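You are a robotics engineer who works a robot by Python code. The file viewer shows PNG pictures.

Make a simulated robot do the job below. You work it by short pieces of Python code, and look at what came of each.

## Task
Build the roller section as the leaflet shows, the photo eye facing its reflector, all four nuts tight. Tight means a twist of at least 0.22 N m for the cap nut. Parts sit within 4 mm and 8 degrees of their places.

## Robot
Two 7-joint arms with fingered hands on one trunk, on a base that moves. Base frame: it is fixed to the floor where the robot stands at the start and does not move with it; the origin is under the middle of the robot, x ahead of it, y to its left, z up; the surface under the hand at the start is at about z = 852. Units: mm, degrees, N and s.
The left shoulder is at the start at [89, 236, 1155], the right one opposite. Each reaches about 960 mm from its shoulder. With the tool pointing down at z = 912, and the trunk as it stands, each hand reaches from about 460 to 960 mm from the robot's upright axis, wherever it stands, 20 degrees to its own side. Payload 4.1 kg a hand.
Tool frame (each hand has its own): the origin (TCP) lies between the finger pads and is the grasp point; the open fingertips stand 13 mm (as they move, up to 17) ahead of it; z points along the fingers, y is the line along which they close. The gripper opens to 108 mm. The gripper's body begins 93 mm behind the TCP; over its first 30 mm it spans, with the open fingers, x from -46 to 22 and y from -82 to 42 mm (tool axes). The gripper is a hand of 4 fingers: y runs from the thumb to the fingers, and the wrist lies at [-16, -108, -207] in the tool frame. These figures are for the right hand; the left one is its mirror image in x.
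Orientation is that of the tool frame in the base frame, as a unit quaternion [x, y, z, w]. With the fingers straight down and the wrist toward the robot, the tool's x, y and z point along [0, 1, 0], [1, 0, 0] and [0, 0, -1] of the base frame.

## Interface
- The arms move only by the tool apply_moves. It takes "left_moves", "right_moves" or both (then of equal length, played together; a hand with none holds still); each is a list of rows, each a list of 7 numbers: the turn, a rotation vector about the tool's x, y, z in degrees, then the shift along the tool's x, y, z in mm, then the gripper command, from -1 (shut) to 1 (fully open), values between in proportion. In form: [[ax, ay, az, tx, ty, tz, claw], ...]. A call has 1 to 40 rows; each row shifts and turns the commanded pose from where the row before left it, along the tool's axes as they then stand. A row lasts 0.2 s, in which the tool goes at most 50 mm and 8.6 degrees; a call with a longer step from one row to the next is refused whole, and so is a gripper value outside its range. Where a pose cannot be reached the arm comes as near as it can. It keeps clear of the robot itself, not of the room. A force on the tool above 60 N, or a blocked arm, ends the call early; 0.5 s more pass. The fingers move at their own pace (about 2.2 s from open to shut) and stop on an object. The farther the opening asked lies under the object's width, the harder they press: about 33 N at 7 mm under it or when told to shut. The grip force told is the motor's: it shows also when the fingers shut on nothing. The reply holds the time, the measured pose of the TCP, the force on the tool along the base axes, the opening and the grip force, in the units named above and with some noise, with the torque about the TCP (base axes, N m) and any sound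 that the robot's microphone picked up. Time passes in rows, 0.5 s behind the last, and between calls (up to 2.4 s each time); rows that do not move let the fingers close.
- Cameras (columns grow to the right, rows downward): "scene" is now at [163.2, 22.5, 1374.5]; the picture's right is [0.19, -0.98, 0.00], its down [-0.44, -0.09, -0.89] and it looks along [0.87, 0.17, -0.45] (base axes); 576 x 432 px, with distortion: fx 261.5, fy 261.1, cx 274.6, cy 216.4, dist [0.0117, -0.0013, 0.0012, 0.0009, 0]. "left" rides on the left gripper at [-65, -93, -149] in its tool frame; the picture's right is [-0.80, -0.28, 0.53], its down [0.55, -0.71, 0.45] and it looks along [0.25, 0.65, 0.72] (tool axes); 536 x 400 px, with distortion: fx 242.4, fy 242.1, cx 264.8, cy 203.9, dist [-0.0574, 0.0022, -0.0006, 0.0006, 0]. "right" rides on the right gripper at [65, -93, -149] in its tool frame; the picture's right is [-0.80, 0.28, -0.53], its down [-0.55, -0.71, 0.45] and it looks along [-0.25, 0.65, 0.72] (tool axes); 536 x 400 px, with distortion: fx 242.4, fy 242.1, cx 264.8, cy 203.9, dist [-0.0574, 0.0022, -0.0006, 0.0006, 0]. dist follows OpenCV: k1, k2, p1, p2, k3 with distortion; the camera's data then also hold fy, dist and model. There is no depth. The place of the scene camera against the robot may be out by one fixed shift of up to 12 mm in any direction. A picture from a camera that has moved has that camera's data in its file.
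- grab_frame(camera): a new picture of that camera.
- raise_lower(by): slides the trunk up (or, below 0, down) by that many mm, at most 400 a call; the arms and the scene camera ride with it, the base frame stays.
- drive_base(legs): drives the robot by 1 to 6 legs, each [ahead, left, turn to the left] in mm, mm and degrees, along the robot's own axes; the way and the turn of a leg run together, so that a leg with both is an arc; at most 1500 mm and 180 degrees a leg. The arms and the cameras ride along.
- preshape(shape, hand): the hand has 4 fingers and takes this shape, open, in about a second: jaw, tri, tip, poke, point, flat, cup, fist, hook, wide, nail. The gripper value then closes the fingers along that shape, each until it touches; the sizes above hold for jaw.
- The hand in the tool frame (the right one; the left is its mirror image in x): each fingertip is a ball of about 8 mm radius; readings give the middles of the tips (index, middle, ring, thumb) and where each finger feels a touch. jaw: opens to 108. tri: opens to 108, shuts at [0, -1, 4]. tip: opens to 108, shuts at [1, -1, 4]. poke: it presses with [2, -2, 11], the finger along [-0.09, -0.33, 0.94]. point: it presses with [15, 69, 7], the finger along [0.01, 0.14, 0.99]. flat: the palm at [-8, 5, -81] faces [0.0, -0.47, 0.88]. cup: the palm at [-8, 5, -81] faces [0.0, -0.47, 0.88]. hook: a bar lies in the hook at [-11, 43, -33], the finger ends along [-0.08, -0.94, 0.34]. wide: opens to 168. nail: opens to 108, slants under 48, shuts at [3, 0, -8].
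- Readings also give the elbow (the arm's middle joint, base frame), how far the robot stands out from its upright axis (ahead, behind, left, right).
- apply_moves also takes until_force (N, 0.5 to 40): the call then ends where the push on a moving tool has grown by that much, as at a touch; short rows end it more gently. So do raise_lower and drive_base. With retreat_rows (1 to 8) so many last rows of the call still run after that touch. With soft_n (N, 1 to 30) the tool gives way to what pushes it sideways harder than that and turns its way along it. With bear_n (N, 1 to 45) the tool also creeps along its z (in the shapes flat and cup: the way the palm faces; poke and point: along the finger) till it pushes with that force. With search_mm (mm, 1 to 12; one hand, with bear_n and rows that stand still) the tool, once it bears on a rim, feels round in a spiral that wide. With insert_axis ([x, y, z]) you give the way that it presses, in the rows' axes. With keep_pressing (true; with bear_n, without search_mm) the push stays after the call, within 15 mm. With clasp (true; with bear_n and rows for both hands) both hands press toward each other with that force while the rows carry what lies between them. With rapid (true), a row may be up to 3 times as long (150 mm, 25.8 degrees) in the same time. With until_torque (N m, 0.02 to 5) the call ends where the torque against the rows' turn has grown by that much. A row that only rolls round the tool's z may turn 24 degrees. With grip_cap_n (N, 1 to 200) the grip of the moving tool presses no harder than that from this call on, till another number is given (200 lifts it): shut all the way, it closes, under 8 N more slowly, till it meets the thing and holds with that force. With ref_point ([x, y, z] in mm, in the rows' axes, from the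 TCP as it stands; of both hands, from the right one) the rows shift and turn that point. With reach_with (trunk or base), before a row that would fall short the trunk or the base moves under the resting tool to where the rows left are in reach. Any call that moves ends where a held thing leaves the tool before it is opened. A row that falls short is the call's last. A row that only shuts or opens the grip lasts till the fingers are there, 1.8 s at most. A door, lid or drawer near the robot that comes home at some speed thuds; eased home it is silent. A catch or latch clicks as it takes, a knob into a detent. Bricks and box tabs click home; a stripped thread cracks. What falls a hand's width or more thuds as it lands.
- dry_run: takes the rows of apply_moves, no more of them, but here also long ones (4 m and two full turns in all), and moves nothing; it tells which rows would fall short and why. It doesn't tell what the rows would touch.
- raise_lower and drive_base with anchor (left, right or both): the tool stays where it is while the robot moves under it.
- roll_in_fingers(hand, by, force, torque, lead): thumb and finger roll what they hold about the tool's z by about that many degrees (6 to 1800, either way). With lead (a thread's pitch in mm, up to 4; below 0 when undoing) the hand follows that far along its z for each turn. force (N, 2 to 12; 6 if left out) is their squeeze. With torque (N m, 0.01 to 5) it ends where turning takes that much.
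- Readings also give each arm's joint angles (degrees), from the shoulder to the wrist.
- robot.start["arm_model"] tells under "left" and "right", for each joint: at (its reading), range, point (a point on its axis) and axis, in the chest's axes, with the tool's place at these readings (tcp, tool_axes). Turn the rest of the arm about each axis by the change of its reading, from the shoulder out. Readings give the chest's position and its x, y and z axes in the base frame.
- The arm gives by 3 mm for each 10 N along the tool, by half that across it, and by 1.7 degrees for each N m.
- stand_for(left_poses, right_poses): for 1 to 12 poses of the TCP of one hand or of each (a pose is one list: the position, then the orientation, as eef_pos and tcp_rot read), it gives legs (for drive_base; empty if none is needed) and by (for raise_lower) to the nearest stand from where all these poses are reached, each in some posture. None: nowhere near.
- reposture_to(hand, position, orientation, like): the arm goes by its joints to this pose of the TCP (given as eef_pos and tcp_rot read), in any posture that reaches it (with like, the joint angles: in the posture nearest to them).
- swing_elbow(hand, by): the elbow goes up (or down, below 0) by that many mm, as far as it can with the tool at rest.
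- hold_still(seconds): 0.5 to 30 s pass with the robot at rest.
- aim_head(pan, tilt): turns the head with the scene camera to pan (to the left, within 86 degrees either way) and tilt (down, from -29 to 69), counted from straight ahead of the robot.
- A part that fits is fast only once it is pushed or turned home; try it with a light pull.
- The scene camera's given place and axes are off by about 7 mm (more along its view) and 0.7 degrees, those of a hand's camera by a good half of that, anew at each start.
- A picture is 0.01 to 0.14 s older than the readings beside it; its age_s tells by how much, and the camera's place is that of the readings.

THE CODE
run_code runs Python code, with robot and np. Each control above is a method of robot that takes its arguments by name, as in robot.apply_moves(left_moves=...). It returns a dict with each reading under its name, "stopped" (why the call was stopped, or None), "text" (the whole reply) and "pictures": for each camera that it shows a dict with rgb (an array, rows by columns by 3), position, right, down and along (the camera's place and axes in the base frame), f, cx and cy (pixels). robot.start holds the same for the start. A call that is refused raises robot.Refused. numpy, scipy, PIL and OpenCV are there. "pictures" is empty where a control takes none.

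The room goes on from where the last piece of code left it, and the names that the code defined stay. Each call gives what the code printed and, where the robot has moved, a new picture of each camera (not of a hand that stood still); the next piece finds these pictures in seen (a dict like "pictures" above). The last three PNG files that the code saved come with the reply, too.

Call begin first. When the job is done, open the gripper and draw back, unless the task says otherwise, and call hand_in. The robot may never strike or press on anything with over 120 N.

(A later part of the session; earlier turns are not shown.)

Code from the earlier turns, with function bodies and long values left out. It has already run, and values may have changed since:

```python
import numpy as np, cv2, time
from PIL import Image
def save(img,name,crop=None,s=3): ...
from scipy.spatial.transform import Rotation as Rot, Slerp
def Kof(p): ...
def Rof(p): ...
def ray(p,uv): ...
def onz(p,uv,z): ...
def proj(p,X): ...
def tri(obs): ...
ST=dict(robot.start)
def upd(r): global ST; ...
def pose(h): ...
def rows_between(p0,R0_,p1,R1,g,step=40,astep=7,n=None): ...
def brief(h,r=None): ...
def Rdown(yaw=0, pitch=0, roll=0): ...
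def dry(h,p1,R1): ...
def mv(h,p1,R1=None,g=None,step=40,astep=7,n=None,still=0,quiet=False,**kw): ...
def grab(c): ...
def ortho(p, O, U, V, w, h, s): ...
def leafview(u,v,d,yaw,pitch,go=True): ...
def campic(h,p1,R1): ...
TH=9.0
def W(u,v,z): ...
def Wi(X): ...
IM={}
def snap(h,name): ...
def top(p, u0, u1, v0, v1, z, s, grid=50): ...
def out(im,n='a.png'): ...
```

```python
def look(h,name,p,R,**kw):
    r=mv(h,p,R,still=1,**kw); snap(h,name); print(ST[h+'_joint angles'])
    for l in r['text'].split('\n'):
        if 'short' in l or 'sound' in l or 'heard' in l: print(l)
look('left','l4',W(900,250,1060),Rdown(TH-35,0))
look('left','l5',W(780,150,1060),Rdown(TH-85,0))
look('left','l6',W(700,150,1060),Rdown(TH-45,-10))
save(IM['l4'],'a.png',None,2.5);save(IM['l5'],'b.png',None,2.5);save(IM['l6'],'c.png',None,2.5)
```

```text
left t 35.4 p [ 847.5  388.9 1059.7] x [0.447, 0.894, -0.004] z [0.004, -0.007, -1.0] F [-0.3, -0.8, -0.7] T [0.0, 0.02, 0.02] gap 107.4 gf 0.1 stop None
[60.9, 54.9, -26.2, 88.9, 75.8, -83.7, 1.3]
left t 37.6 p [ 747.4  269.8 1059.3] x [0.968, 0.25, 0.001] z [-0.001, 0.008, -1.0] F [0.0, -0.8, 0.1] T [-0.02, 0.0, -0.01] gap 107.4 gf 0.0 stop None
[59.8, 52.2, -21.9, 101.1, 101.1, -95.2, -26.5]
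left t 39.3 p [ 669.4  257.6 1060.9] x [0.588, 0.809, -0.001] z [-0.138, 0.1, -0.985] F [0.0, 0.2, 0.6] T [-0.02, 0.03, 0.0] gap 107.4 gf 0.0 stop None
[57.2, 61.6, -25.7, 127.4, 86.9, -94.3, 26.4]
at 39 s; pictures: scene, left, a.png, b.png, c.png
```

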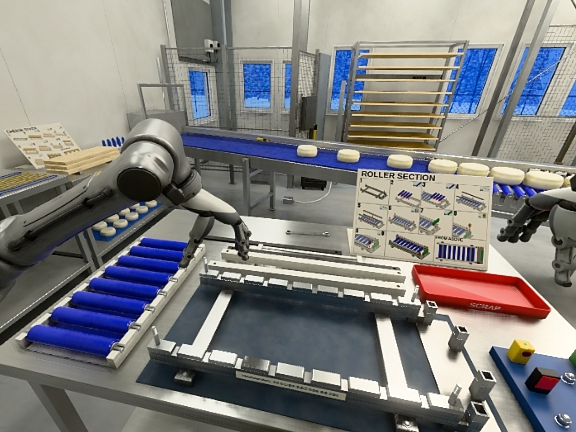

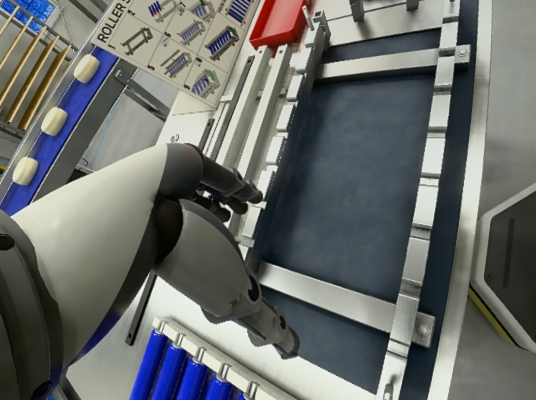

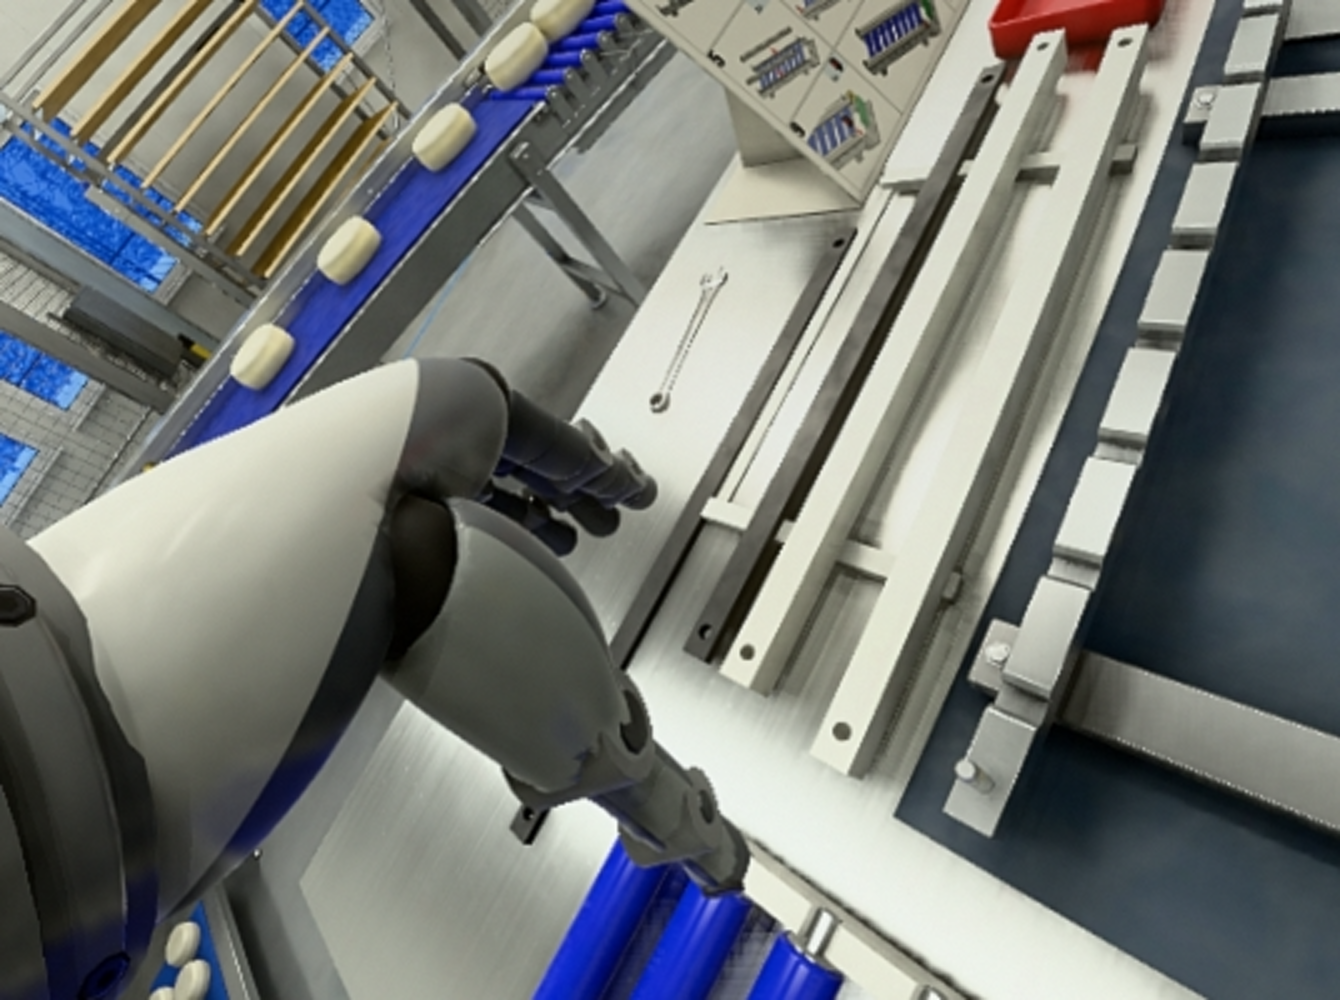

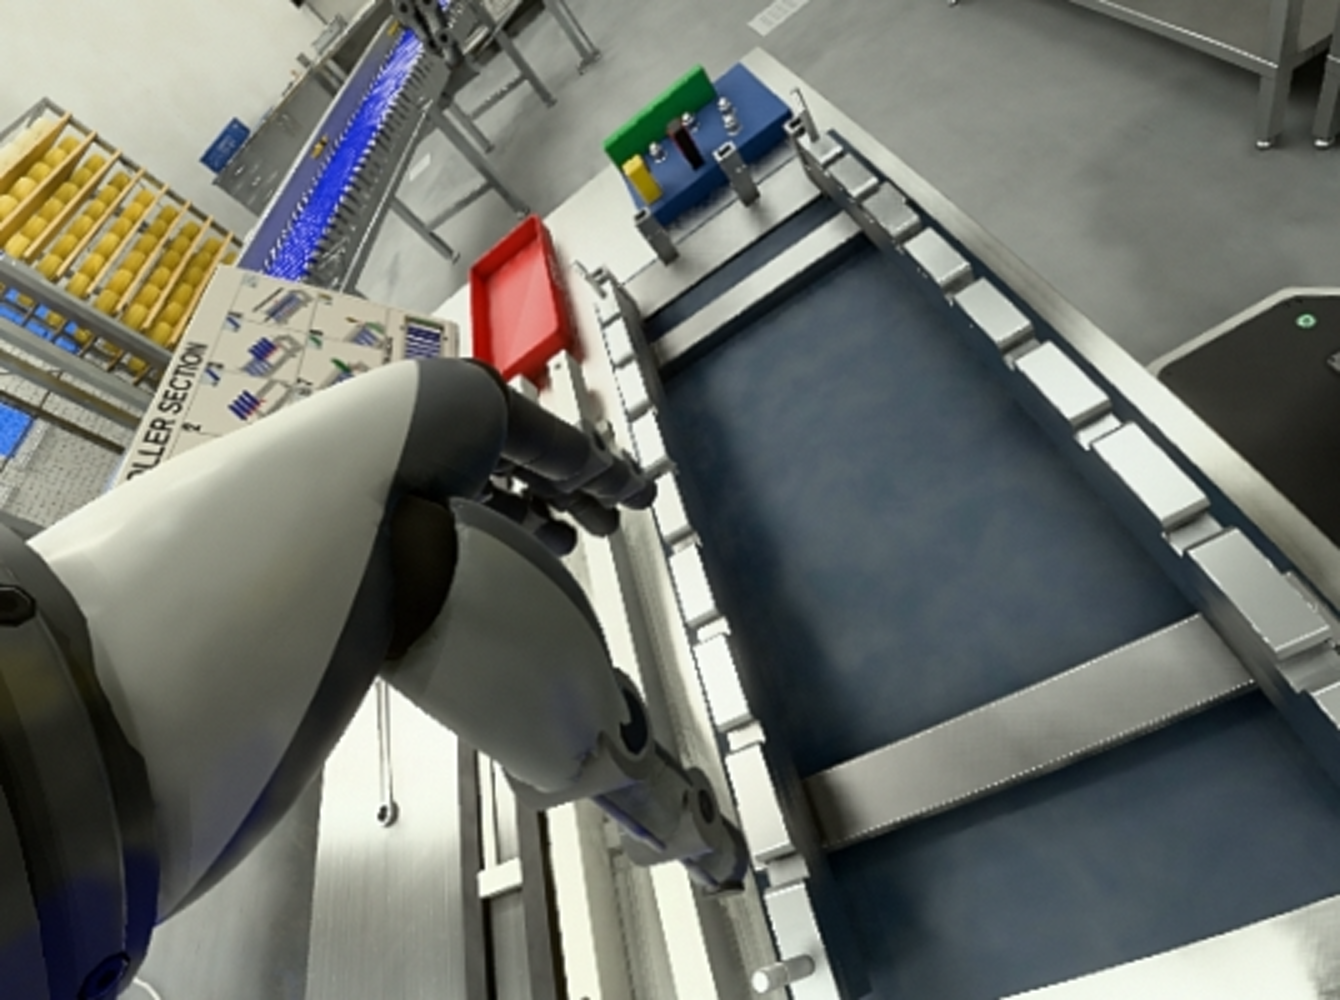

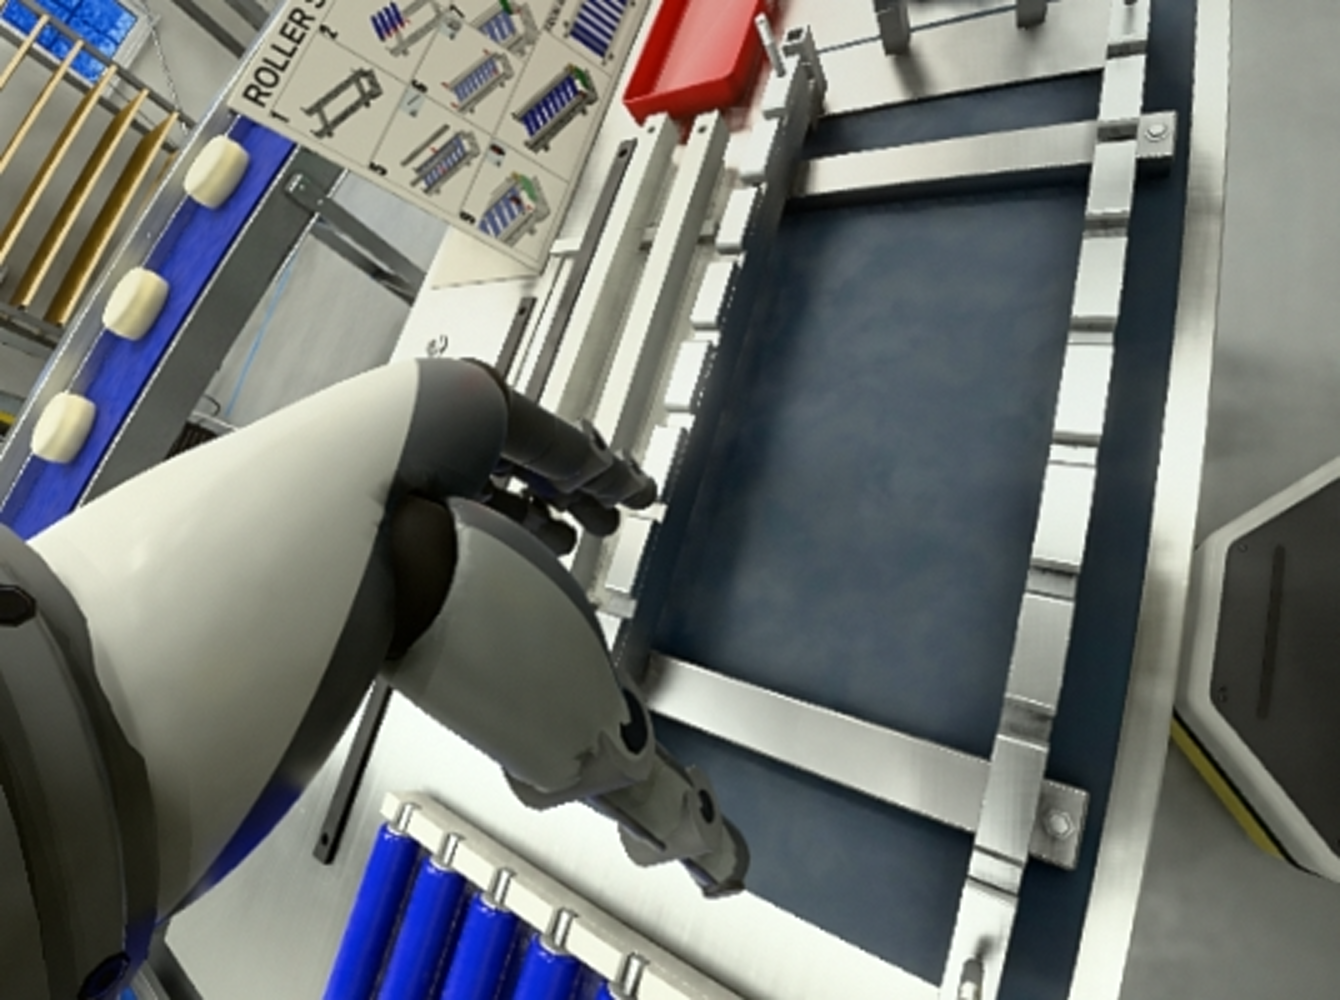

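```python
mv('left',W(750,350,1130),Rdown(TH,0))
mv('right',W(760,-380,1220),Rdown(TH,0))
try:
    r=upd(robot.reposture_to(hand='right',position=W(760,-380,1220).tolist(),orientation=Rdown(TH,0).as_quat().tolist(),like=[62.9,71.1,-16.3,115.5,75.9,-106,47.6]))
    print(r['text'])
except robot.Refused as e: print('refused',e)
```

```text
left t 41.2 p [ 687.   464.9 1128.3] x [-0.155, 0.988, -0.002] z [-0.005, -0.003, -1.0] F [0.3, -0.5, 0.7] T [0.0, -0.02, -0.02] gap 107.4 gf 0.1 stop None
right t 42.3 p [ 808.7 -255.9 1220.9] x [-0.159, 0.987, -0.001] z [-0.001, -0.002, -1.0] F [0.1, -0.2, -0.3] T [0.0, -0.03, -0.03] gap 107.7 gf 0.0 stop None
time: 47.1
left_eef_pos: [687.2, 465.0, 1128.3]
left_tcp_rot: [0.651, 0.759, -0.002, -0.002]
left_wrist_force: [0.4, 0.2, 0.1]
left_ft_torque: [-0.03, 0.01, 0.01]
left_finger_gap: 107.4
left_grip_force: 0.1
left_shape: jaw
left_fingertips: [[-8.9, 60.5, 3.8], [10.6, 62.4, 3.7], [27.9, 61.8, 0.3], [6.9, -60.4, 1.8]]
left_joint angles: [48.0, 79.6, -15.4, 117.8, 75.5, -91.5, 43.5]
left_elbow: [309.0, 582.3, 1155.8]
right_eef_pos: [810.2, -255.1, 1220.5]
right_tcp_rot: [0.649, 0.761, 0.0, -0.001]
right_wrist_force: [-0.2, 0.1, -0.5]
right_ft_torque: [0.0, 0.01, 0.0]
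right_finger_gap: 107.7
right_grip_force: 0.0
right_shape: jaw
right_fingertips: [[9.1, 61.3, 3.7], [-10.6, 61.8, 3.9], [-28.1, 62.4, 0.1], [-6.3, -60.9, 2.3]]
right_joint angles: [83.2, 80.1, -44.4, 115.6, 84.3, -91.6, 54.9]
right_elbow: [527.3, -537.8, 1258.8]
trunk travel left (down, up): [-653.0, 287.0]
robot x, y, heading: [162.8, -38.5, 9.0]
stands out: [692.0, 289.0, 667.0, 623.0]
chest position: [162.0, -34.8, 1146.0]
chest axes: [[0.988, 0.1541, -0.0036], [-0.1541, 0.9881, -0.0004], [0.0035, 0.0009, 1.0]]
head pan, tilt: [11.2, 26.7]
at 47 s; pictures: scene, right, left
```

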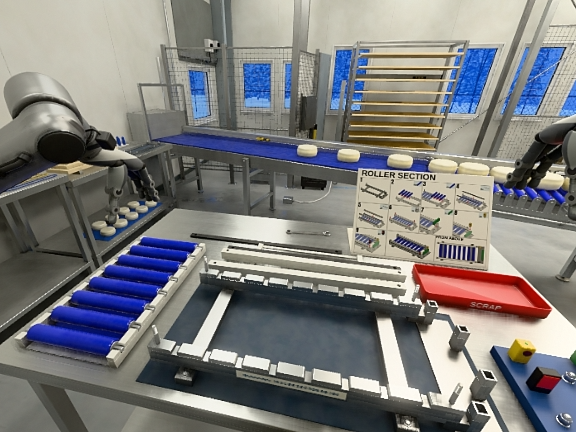

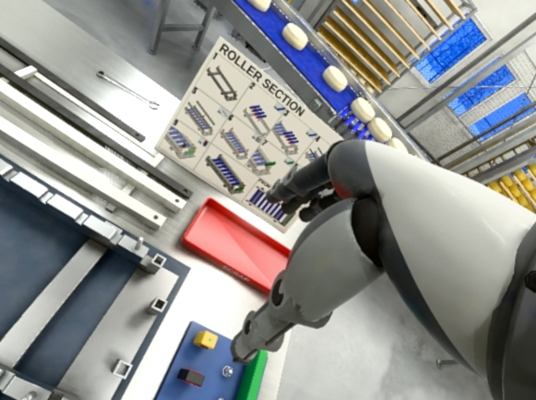

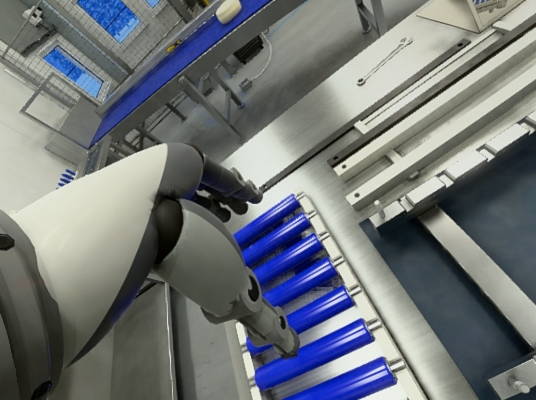

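```python
snap('right','r6'); snap('left','l7')
look('right','r7',W(900,-250,1060),Rdown(TH+35,0))
look('right','r8',W(780,-250,1060),Rdown(TH+85,0))
look('right','r9',W(700,-300,1060),Rdown(TH+45,-10))
save(IM['r7'],'a.png',None,2.5);save(IM['r8'],'b.png',None,2.5);save(IM['r9'],'c.png',None,2.5)
```

```text
right t 49.9 p [ 928.5 -108.9 1059.8] x [-0.689, 0.724, -0.003] z [0.0, -0.004, -1.0] F [-0.4, -0.6, 0.4] T [-0.02, 0.01, -0.03] gap 107.7 gf 0.1 stop None
[74.8, 55.4, -51.1, 94.4, 78.2, -71.0, 19.2]
right t 52.0 p [ 809.7 -123.4 1058.9] x [-0.997, -0.08, -0.008] z [0.008, 0.0, -1.0] F [0.4, -0.5, -0.6] T [0.03, -0.01, 0.01] gap 107.7 gf 0.1 stop None
[69.1, 60.1, -40.0, 101.1, 109.9, -80.9, -29.3]
right t 53.8 p [ 739.6 -188.6 1061. ] x [-0.805, 0.594, 0.007] z [-0.11, -0.138, -0.984] F [-0.3, -0.1, 0.4] T [-0.02, 0.02, 0.0] gap 107.7 gf 0.1 stop None
[68.2, 77.1, -44.5, 126.7, 95.0, -76.5, 22.2]
at 54 s; pictures: scene, right, a.png, b.png, c.png
```

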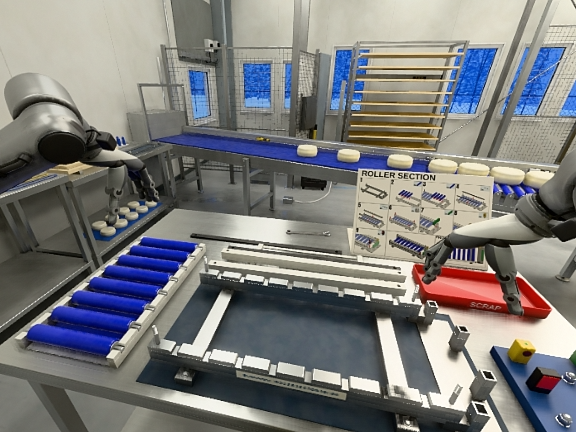

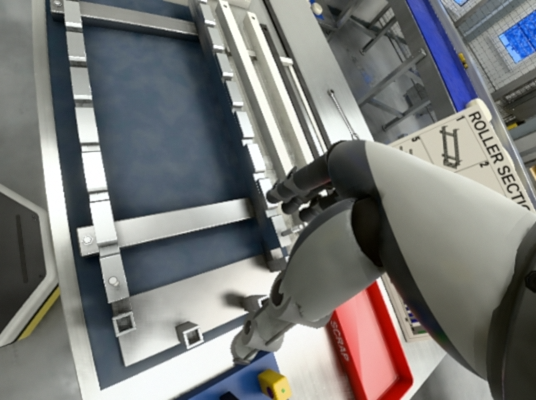

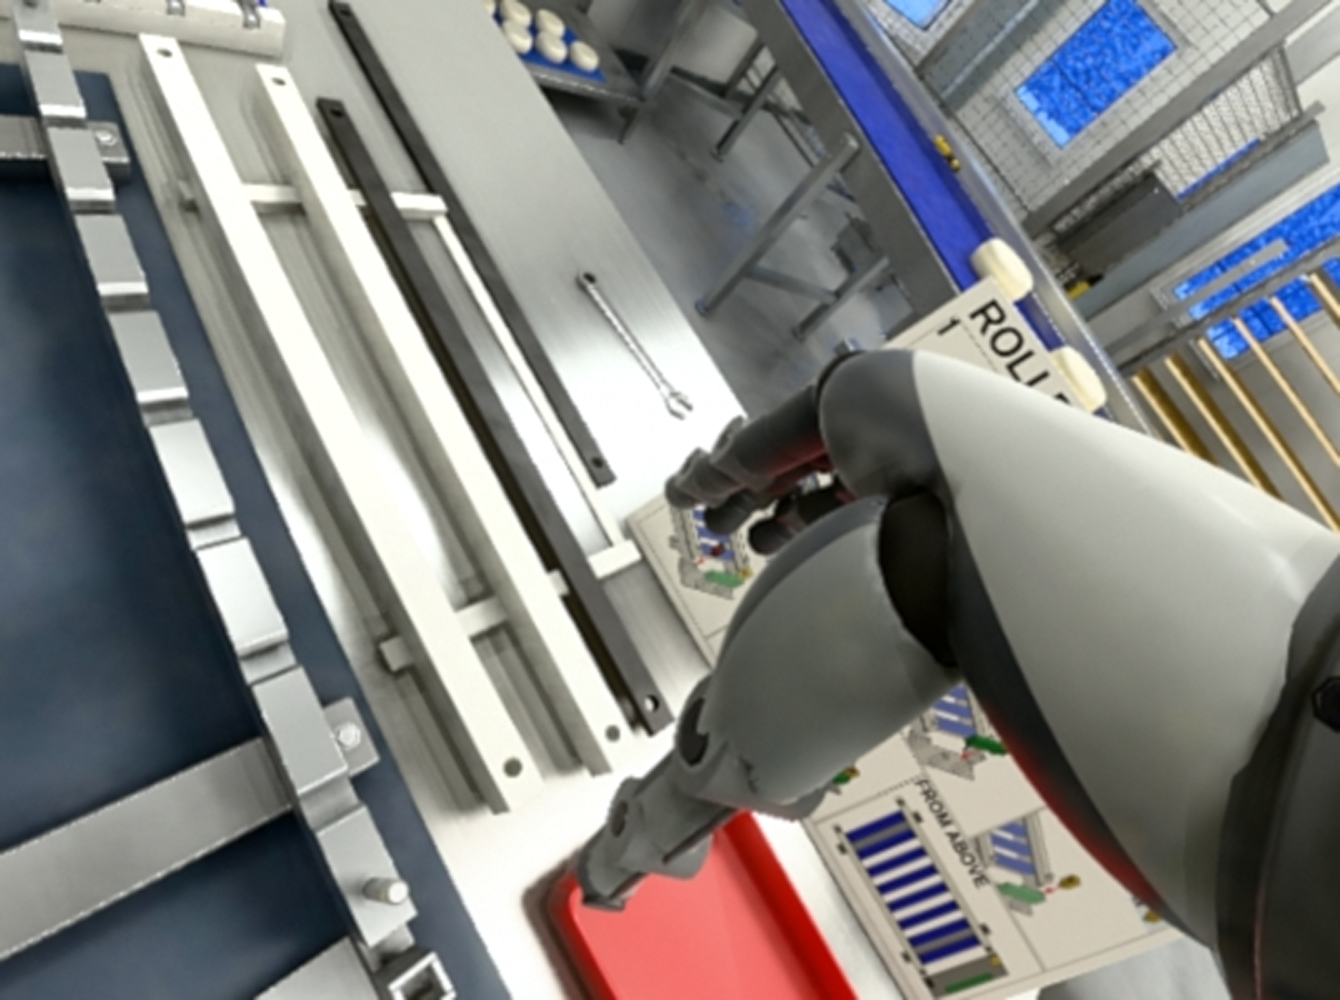

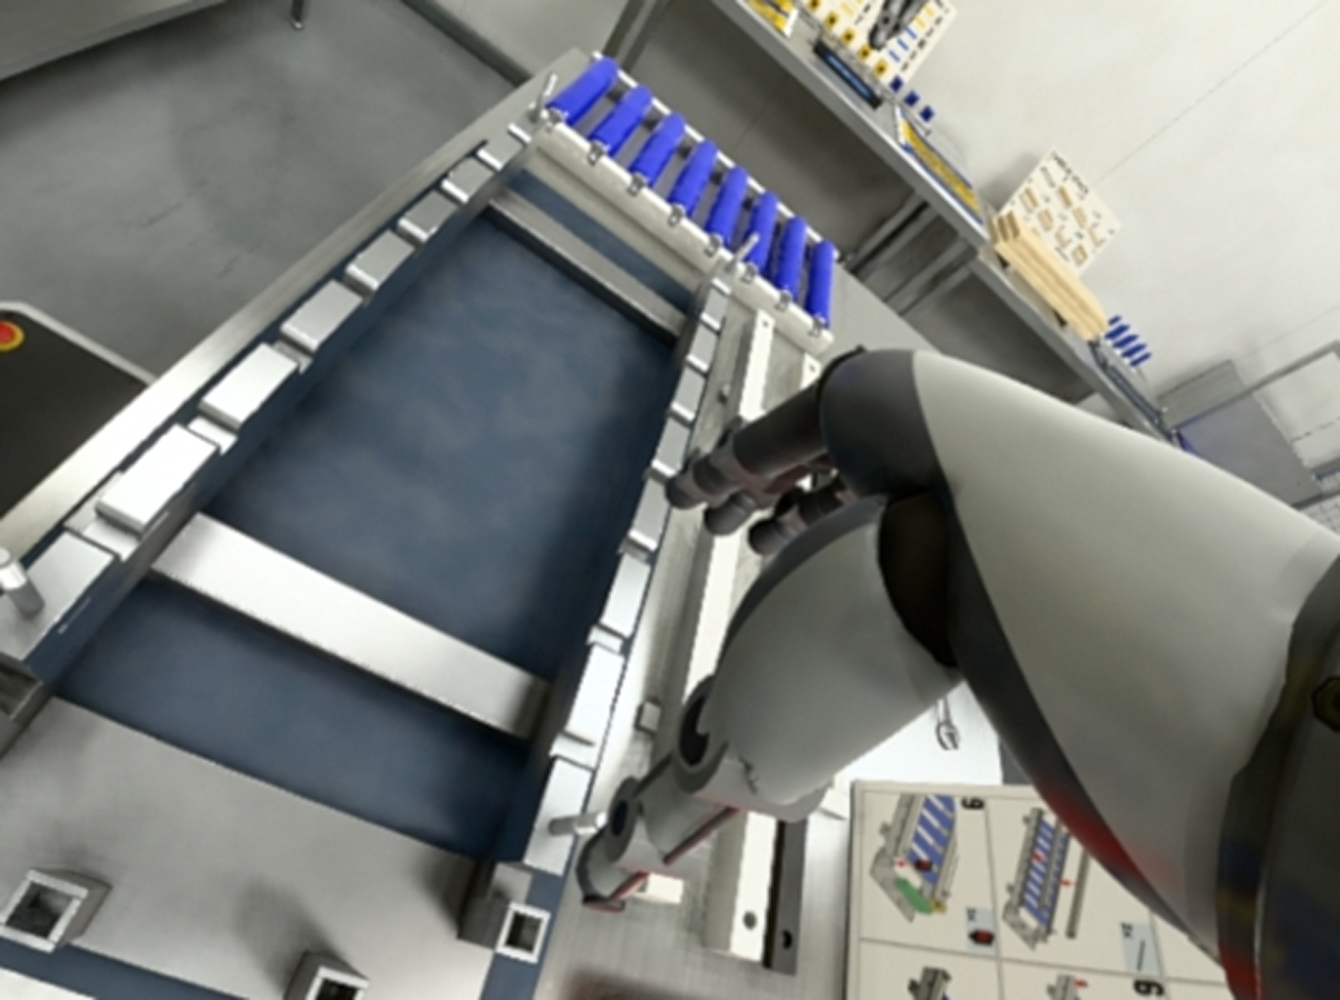

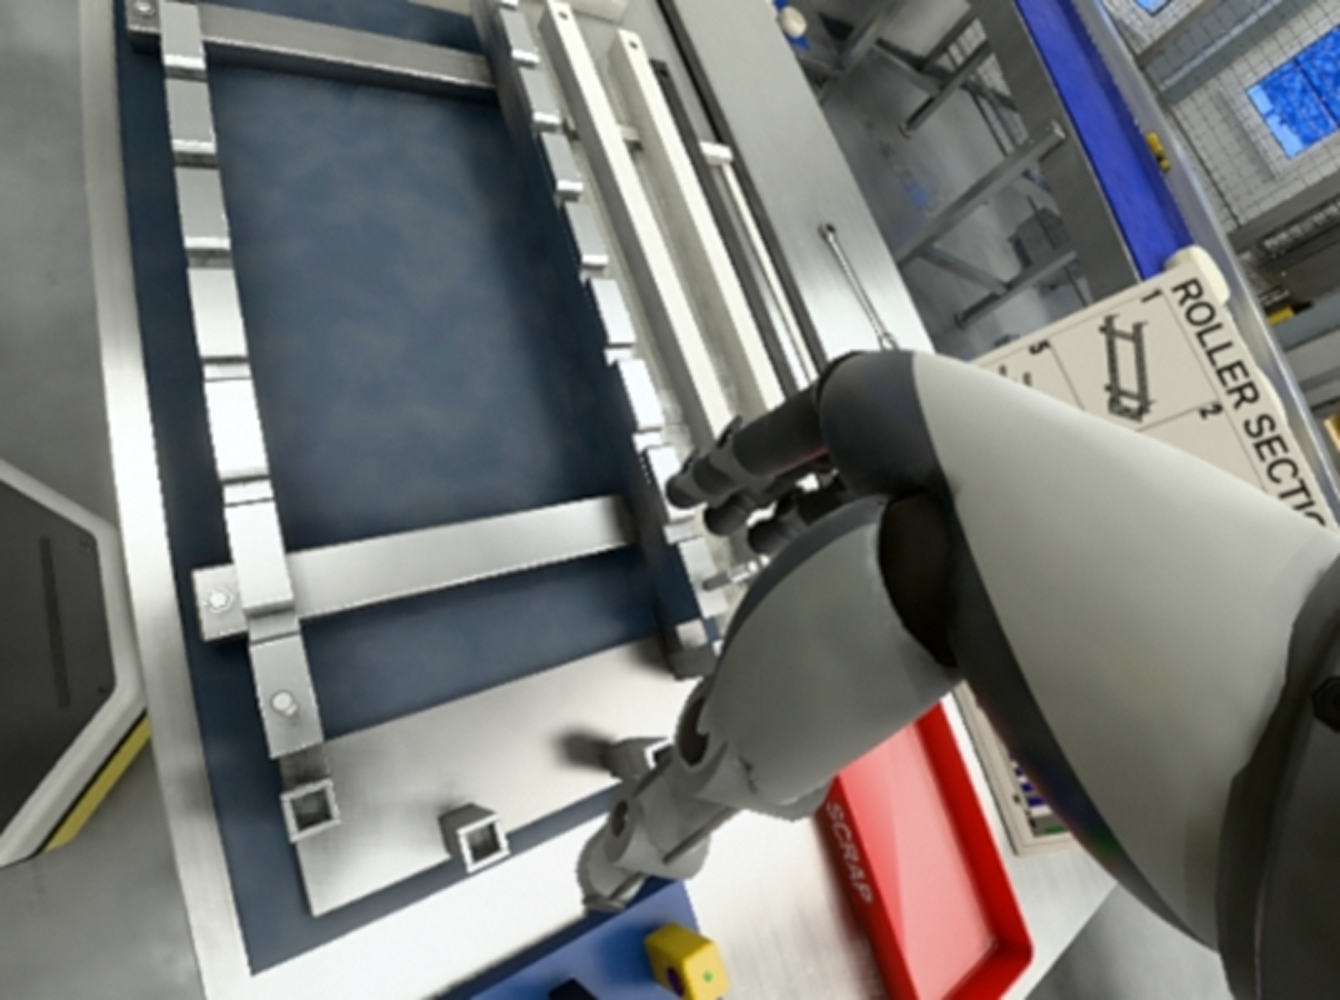

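```python
from scipy.optimize import least_squares
from scipy.sparse import lil_matrix
def px(x,y,s=2.5): return ((x+0.5)/s-0.5,(y+0.5)/s-0.5)
MAN={
'b1R':{'r1':(243,212),'r2':(446,380),'r3':(658,452),'r4':(481,635),'r5':(414,954),'r7':(513,767),'l4':(1125,42),'l6':(702,129)},
'b2R':{'r1':(325,191),'r2':(507,345),'r3':(693,415),'r4':(547,565),'r5':(505,827),'r7':(613,733),'r8':(749,919),'l4':(1042,46),'l6':(650,130)},
'd1R':{'r4':(564,524),'r5':(527,746),'r7':(650,704),'r8':(788,938),'l4':(988,76)},
'd2R':{'r4':(395,328),'r5':(319,496),'r7':(597,462),'l4':(838,243)},
'b1L':{'l1':(1171,153),'l2':(847,346),'l3':(1116,583),'l4':(841,730),'r7':(165,52),'r9':(564,15),'r8':(765,323)},
'b2L':{'l1':(1109,108),'l2':(816,286),'l3':(1043,466),'l4':(747,652),'r7':(279,82),'r9':(633,44)},
'd1L':{'l3':(993,431),'l4':(705,631),'l1':(1066,114),'l2':(801,276)},
'd2L':{'l3':(724,518),'l4':(528,815),'l1':(845,226),'l2':(628,367),'l6':(326,840)},
'sFL':{'l1':(1304,74),'l2':(884,325),'l3':(1316,665),'l4':(965,769),'l5':(762,980)},
'sFR':{'r1':(142,168),'r2':(415,396),'r4':(459,771),'r7':(397,892),'l6':(760,17)},
'sNR':{'r3':(543,893),'r9':(282,703),'r8':(1,555)},
'kF':{'r1':(222,295),'r2':(463,490),'r3':(705,552),'r4':(513,826),'r8':(521,929),'l6':(796,37)},
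'kG2':{'r1':(203,411),'r2':(471,621),'l5':(643,216)},
'kG1':{'r2':(355,822),'r8':(42,908),'r9':(483,839),'l5':(725,152)},
'kN':{'r2':(144,950),'r9':(311,808),'r3':(586,925)},
'matFR':{'r1':(361,396),'r2':(548,547)},
'matFL':{'l1':(1171,241),'l2':(853,424),'l3':(1110,687),'l4':(893,815),'r7':(106,73)},
'leafBL':{'r1':(277,82),'r2':(433,214),'r3':(604,291),'r4':(452,373),'r5':(394,547),'r7':(625,519),'r8':(851,781),'l4':(862,207),'l6':(541,275)},
'leafTL':{'r5':(705,67),'l6':(226,103),'r7':(990,276)},
'ring':{'r4':(264,121),'r5':(172,227),'r3':(451,100),'r7':(588,279),'l3':(1044,168),'l4':(660,402),'l2':(871,101),'l5':(387,812)},
}
def refine_dark(p,uv,rad=4):
    g=cv2.cvtColor(p['rgb'],cv2.COLOR_RGB2GRAY).astype(float)
    x,y=uv
    for it in range(3):
        x0,y0=int(round(x)),int(round(y))
        ys,xs=np.mgrid[max(0,y0-rad-1):min(g.shape[0],y0+rad+2),max(0,x0-rad-1):min(g.shape[1],x0+rad+2)]
        pa=g[ys,xs]; m=(xs-x)**2+(ys-y)**2<=rad**2
        bg=np.percentile(pa[m],75); w=np.clip(bg-pa-0.25*(bg-pa[m].min()),0,None)*m
        x,y=(w*xs).sum()/w.sum(),(w*ys).sum()/w.sum()
    return x,y
OBS={}
for k,d in MAN.items():
    OBS[k]={}
    for n,xy in d.items():
        uv=px(*xy)
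        OBS[k][n]=uv
    X,e=tri([(IM[n],uv) for n,uv in OBS[k].items()]); print(k,Wi(X),np.round(e,1))
# hand masks
def handmask(h):
    m=np.ones((400,536),np.uint8)*255
    poly=np.array([(260,190),(325,135),(375,135),(536,205),(536,400),(470,400),(380,285),(335,330),(260,375),(225,365),(228,330),(290,225)])
    if h=='left': poly=np.c_[530-poly[:,0],poly[:,1]]; poly[poly[:,0]<0,0]=0
    cv2.fillPoly(m,[poly.astype(np.int32)],0); return cv2.erode(m,np.ones((9,9),np.uint8))
sift=cv2.SIFT_create(contrastThreshold=0.03)
def feats(n):
    p=IM[n]; g=cv2.cvtColor(p['rgb'],cv2.COLOR_RGB2GRAY)
    k,d=sift.detectAndCompute(g,handmask(p['cam']) if p['cam']!='scene' else None)
    p['kp']=np.array([q.pt for q in k])-0.25;p['de']=d
for n in IM: feats(n)
print({n:len(IM[n]['kp']) for n in IM})
```

```text
b1R [ 906.  -273.3  889.1] [2.6 2.  0.9 2.5 5.9 2.8 5.6 3.9]
b2R [ 967.4 -288.3  887.9] [2.4 1.5 0.5 2.5 5.4 2.6 2.3 4.8 3.9]
d1R [1012.5 -290.3  868.9] [1.6 3.5 2.3 1.1 4.7]
d2R [1084.9 -114.9  854. ] [0.6 3.  0.8 3.2]
b1L [898.5 253.1 889.1] [4.  1.4 2.4 1.6 2.  0.8 1.5]
b2L [969.2 239.7 889.4] [3.6 1.7 1.8 1.5 2.4 1.1]
d1L [1016.2  239.5  871.6] [1.4 2.  2.5 1. ]
d2L [1084.3  412.8  857.1] [1.1 1.9 2.9 0.8 1.5]
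sFL [829.  243.6 959. ] [4.1 2.9 2.4 1.6 4.6]
sFR [ 823.  -281.2  962.4] [2.5 2.5 3.5 4.5 5.3]
sNR [ 595.9 -284.9  959.9] [0.9 1.5 0.6]
kF [ 823.7 -324.9  913.8] [3.  1.9 1.3 3.  4.2 4.6]
kG2 [ 761.8 -363.7  912.4] [2.9 3.1 2.6]
kG1 [ 661.9 -367.1  914. ] [6.4 4.4 0.8 3.5]
kN [ 595.8 -325.7  920. ] [2.4 2.4 0.8]
matFR [ 863.  -391.   847.7] [0.2 0.2]
matFL [868.8 278.3 851.9] [3.  1.7 1.7 1.6 3.3]
leafBL [1085.5 -163.7  849.7] [3.2 0.6 1.3 1.1 4.3 1.5 1.8 3.  2.7]
leafTL [1249.9 -161.9 1111.1] [1.4 1.2 1.4]
ring [1188.8   70.6  853.5] [1.4 1.6 0.  0.8 2.8 0.1 1.8 1.9]
{'r1': 1471, 'r2': 1404, 'r3': 1207, 'r4': 1297, 'r5': 1004, 'l1': 802, 'l2': 1047, 'l3': 878, 'l4': 936, 'l5': 906, 'l6': 904, 'r6': 1327, 'l7': 980, 'r7': 1129, 'r8': 904, 'r9': 817}
at 54 s; pictures: none, as the robot has not moved
```

```python
def norm_pts(p,uv): 
    n=cv2.undistortPoints(np.array(uv,float).reshape(-1,1,2),Kof(p),np.array(p['dist'],float)).reshape(-1,2); return np.c_[n,np.ones(len(n))]
def orthoR(p):
    U,_,V=np.linalg.svd(Rof(p)); return U@V
bf=cv2.BFMatcher()
def pair_matches(a,b,thr=6):
    A,B=IM[a],IM[b]
    m=bf.knnMatch(A['de'],B['de'],k=2)
    m=[x for x,y in m if x.distance<0.72*y.distance]
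    if not m: return np.zeros((0,2),int)
    ia=np.array([x.queryIdx for x in m]);ib=np.array([x.trainIdx for x in m])
    da=norm_pts(A,A['kp'][ia])@Rof(A).T;db=norm_pts(B,B['kp'][ib])@Rof(B).T
    da/=np.linalg.norm(da,axis=1)[:,None];db/=np.linalg.norm(db,axis=1)[:,None]
    t=B['position']-A['position'];t=t/np.linalg.norm(t)
    na=np.cross(t,da);nb=np.cross(t,db)
    e=(na*db).sum(1)/np.sqrt((na**2).sum(1)+(nb**2).sum(1))*242
    ok=abs(e)<thr
    return np.c_[ia,ib][ok]
names=list(IM)
PM={}
for i,a in enumerate(names):
    for b in names[i+1:]:
        m=pair_matches(a,b)
        if len(m)>=8: PM[a,b]=m
print(len(PM),sum(len(m) for m in PM.values()))
CAL={'left':np.zeros(6),'right':np.zeros(6),'scene':np.zeros(6)}
def corr(p,c=None,d=None):
    c=CAL[p['cam']] if c is None else c
    R=orthoR(p); pos=p['position']+R@c[:3]; R=R@Rot.from_rotvec(np.radians(c[3:6])).as_matrix()
    if d is not None:
        pos=pos+d[:3]; R=Rot.from_rotvec(np.radians(d[3:])).as_matrix()@R
    q=dict(p); q['position']=pos;q['right'],q['down'],q['along']=R.T; return q
def run_ba(names,PM,OBS,sp=0.4,sr=0.08):
    keys=list(OBS); X0=np.array([tri([(corr(IM[n]),uv) for n,uv in OBS[k].items()])[0] for k in keys])
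    NP={ab:(norm_pts(IM[ab[0]],IM[ab[0]]['kp'][m[:,0]]),norm_pts(IM[ab[1]],IM[ab[1]]['kp'][m[:,1]])) for ab,m in PM.items()}
    NO={k:{n:norm_pts(IM[n],[uv])[0] for n,uv in OBS[k].items()} for k in keys}
    cams=['left','right','scene']; R0s={n:orthoR(IM[n]) for n in names}
    def unpack(x): return x[:18].reshape(3,6),x[18:18+6*len(names)].reshape(-1,6),x[18+6*len(names):].reshape(-1,3)
    def res(x,split=False):
        c,d,X=unpack(x); C={}
        Rc=Rot.from_rotvec(np.radians(c[:,3:])).as_matrix();Rd=Rot.from_rotvec(np.radians(d[:,3:])).as_matrix()
        for i,n in enumerate(names):
            j=cams.index(IM[n]['cam']); C[n]=(IM[n]['position']+R0s[n]@c[j,:3]+d[i,:3],Rd[i]@R0s[n]@Rc[j])
        r1=[]
        for (a,b),(na_,nb_) in NP.items():
            da=na_@C[a][1].T;db=nb_@C[b][1].T
            da/=np.linalg.norm(da,axis=1)[:,None];db/=np.linalg.norm(db,axis=1)[:,None]
            t=C[b][0]-C[a][0];t=t/np.linalg.norm(t)
            na=np.cross(t,da);nb=np.cross(t,db)
            r1.append((na*db).sum(1)/np.sqrt((na**2).sum(1)+(nb**2).sum(1))*242)
        r1=np.concatenate(r1)
        r2=[]
        for k,Xk in zip(keys,X):
            for n,m in NO[k].items():
                q=(Xk-C[n][0])@C[n][1]; r2.append((q[:2]/q[2]-m[:2])*242)
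        r2=np.concatenate(r2)
        r3=np.r_[(c/np.array([5,5,5,.6,.6,.6])).ravel(),(d/np.array([sp]*3+[sr]*3)).ravel()]
        if split: return r1,r2,r3
        rob=lambda r,s: np.sign(r)*np.sqrt(2*np.log1p((r/s)**2/2))
        return np.r_[rob(r1,0.3)*0.7,rob(r2,0.5)*1.2,r3]
    x0=np.r_[CAL['left'],CAL['right'],CAL['scene'],np.zeros(6*len(names)),X0.ravel()]
    s=least_squares(res,x0,max_nfev=40)
    c,d,X=unpack(s.x); r1,r2,r3=res(s.x,True)
    print('epi med',np.median(abs(r1)),'man rms',np.sqrt((r2**2).mean()),'med',np.median(abs(r2)))
    cov=np.linalg.inv(s.jac.T@s.jac); sd=np.sqrt(np.diag(cov))
    for j,h in enumerate(cams): print(h,np.round(c[j],2).tolist(),np.round(sd[6*j:6*j+6],2).tolist())
    return c,dict(zip(names,d)),dict(zip(keys,X))
t=time.time()
c,D,PX=run_ba(names,PM,OBS);print(time.time()-t)
for n in D: print(n,np.round(D[n],2).tolist())
for k in PX: print(k,Wi(PX[k]))
```

```text
73 4749
epi med 0.12327481177088617 man rms 0.38075261433501273 med 0.19016335041883414
left [3.34, 0.09, 0.95, 0.16, 0.29, 0.94] [1.17, 1.08, 1.63, 0.06, 0.06, 0.06]
right [-3.26, -0.36, 5.72, -0.15, 0.25, 0.1] [1.11, 1.05, 1.61, 0.05, 0.06, 0.05]
scene [-0.0, -0.0, -0.0, 0.0, -0.0, 0.0] [5.0, 5.0, 5.0, 0.6, 0.6, 0.6]
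38.831658601760864
r1 [0.23, 0.01, -0.52, 0.0, 0.08, -0.03]
r2 [-0.18, -0.52, 0.77, -0.02, -0.07, 0.02]
r3 [0.17, 0.36, -0.45, 0.05, 0.04, -0.01]
r4 [0.2, -0.27, -0.09, -0.02, 0.06, -0.06]
r5 [-0.03, 0.99, -0.17, 0.05, 0.05, -0.08]
l1 [0.04, 0.19, -0.21, 0.05, 0.08, 0.01]
l2 [0.19, -0.29, 0.15, -0.04, -0.04, 0.01]
l3 [-0.17, 0.19, -0.1, -0.01, -0.01, 0.02]
l4 [0.3, -0.37, 0.11, -0.05, 0.03, -0.1]
l5 [0.42, 0.07, 0.43, 0.02, -0.06, 0.05]
l6 [-0.46, 0.04, -0.33, -0.03, -0.01, 0.05]
r6 [-0.12, -0.51, -0.02, -0.16, -0.17, 0.18]
l7 [-0.2, -0.12, -0.0, 0.02, -0.01, -0.05]
r7 [-0.46, -0.54, 0.7, -0.03, 0.02, 0.04]
r8 [0.41, 0.38, -0.33, 0.07, 0.03, 0.05]
r9 [-0.33, 0.39, 0.06, 0.02, 0.07, -0.11]
b1R [ 904.3 -274.4  885.6]
b2R [ 964.3 -289.   885.5]
d1R [1008.6 -289.1  868.6]
d2R [1081.  -117.2  853.8]
b1L [897.8 249.3 884.5]
b2L [967.6 234.6 884.4]
d1L [1014.   233.8  864.7]
d2L [1083.9  406.7  853.1]
sFL [826.2 241.3 955.5]
sFR [ 822.9 -282.5  958.2]
sNR [ 597.9 -281.5  958.7]
kF [ 822.7 -325.   910.6]
kG2 [ 760.2 -364.7  909.9]
kG1 [ 660.2 -364.8  909.4]
kN [ 597.9 -324.4  913.6]
matFR [ 866.1 -392.3  842.7]
matFL [867.5 275.4 846.5]
leafBL [1081.2 -166.5  848.9]
leafTL [1230.7 -165.3 1110.9]
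ring [1185.4   64.7  851.5]
at 54 s; pictures: none, as the robot has not moved
```

```python
CAL['left'],CAL['right']=c[0].copy(),c[1].copy()
TH=8.7
def C(n): return corr(IM[n],d=D.get(n))
for k in PX: print(k,Wi(PX[k]))
for z in (900,):
    ims=[top(C(n),780,870,-340,290,z,2.2) for n in('l4','r7','r4','l2','l6','r9')]
    out(np.vstack(ims),'a.png')
    ims=[top(C(n),550,640,-340,290,z,2.2) for n in('l5','l6','r3','r8','r9','l2')]
    out(np.vstack(ims),'b.png')
```

```text
b1R [ 905.7 -269.6  885.6]
b2R [ 965.8 -284.   885.5]
d1R [1010.1 -283.8  868.6]
d2R [1081.6 -111.5  853.8]
b1L [896.5 254.  884.5]
b2L [966.4 239.7 884.4]
d1L [1012.7  239.1  864.7]
d2L [1081.8  412.3  853.1]
sFL [824.9 245.7 955.5]
sFR [ 824.3 -278.2  958.2]
sNR [ 599.4 -278.4  958.7]
kF [ 824.4 -320.7  910.6]
kG2 [ 762.1 -360.7  909.9]
kG1 [ 662.1 -361.3  909.4]
kN [ 599.6 -321.3  913.6]
matFR [ 868.1 -387.7  842.7]
matFL [866.  280.  846.5]
leafBL [1082.  -160.8  848.9]
leafTL [1231.5 -158.8 1110.9]
ring [1185.1   70.9  851.5]
at 54 s; pictures: a.png, b.png
```

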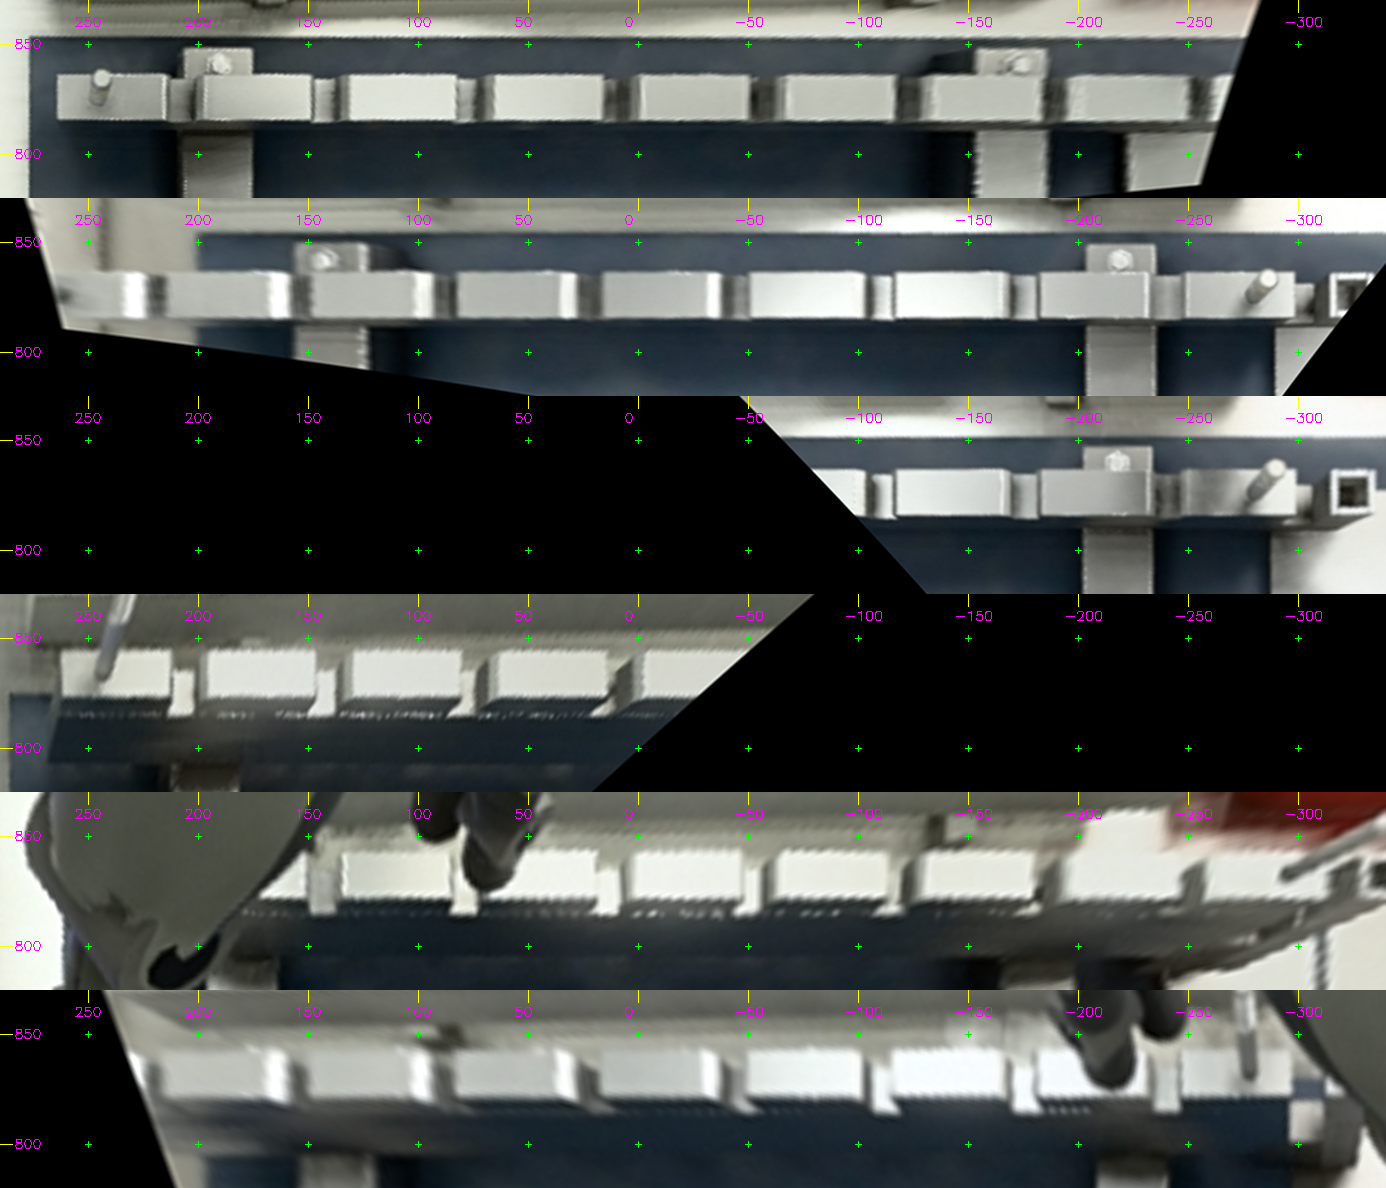

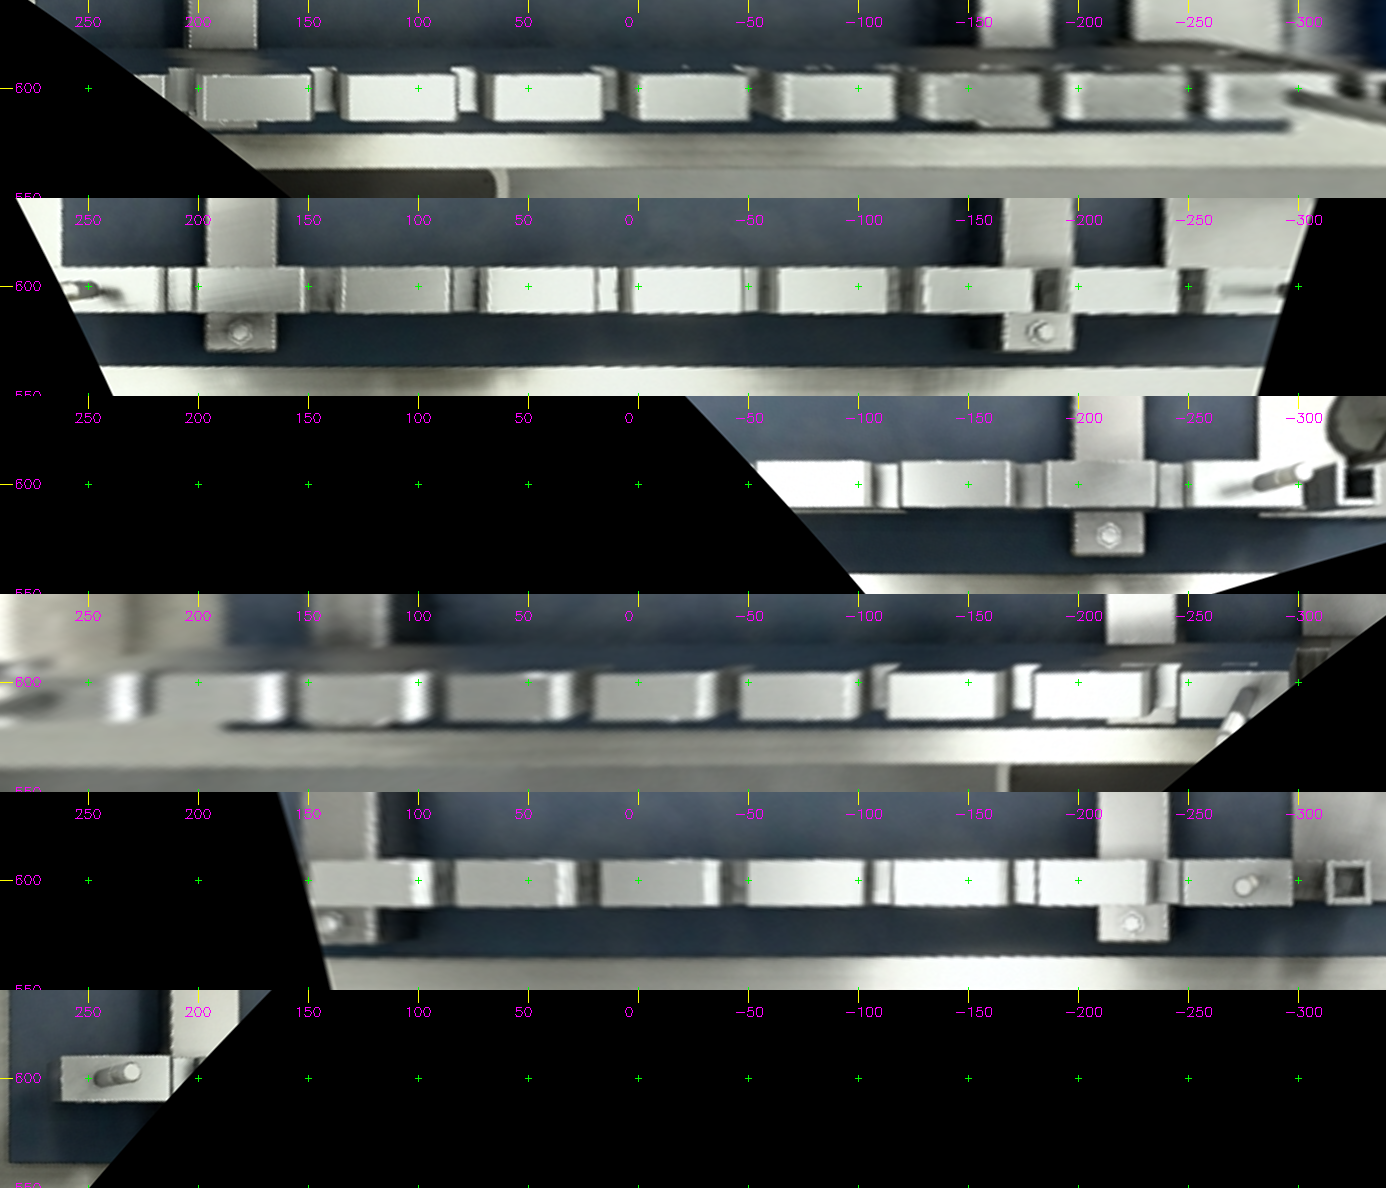

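```python
z=885
ims=[top(C(n),540,1080,320,620,z,1.7) for n in('l1','l2','l3')]
out(np.hstack(ims),'a.png')
ims=[top(C(n),540,1080,320,620,z,1.7) for n in('l7','l6','l4')]
out(np.hstack(ims),'b.png')
```

```text
at 54 s; pictures: a.png, b.png
```

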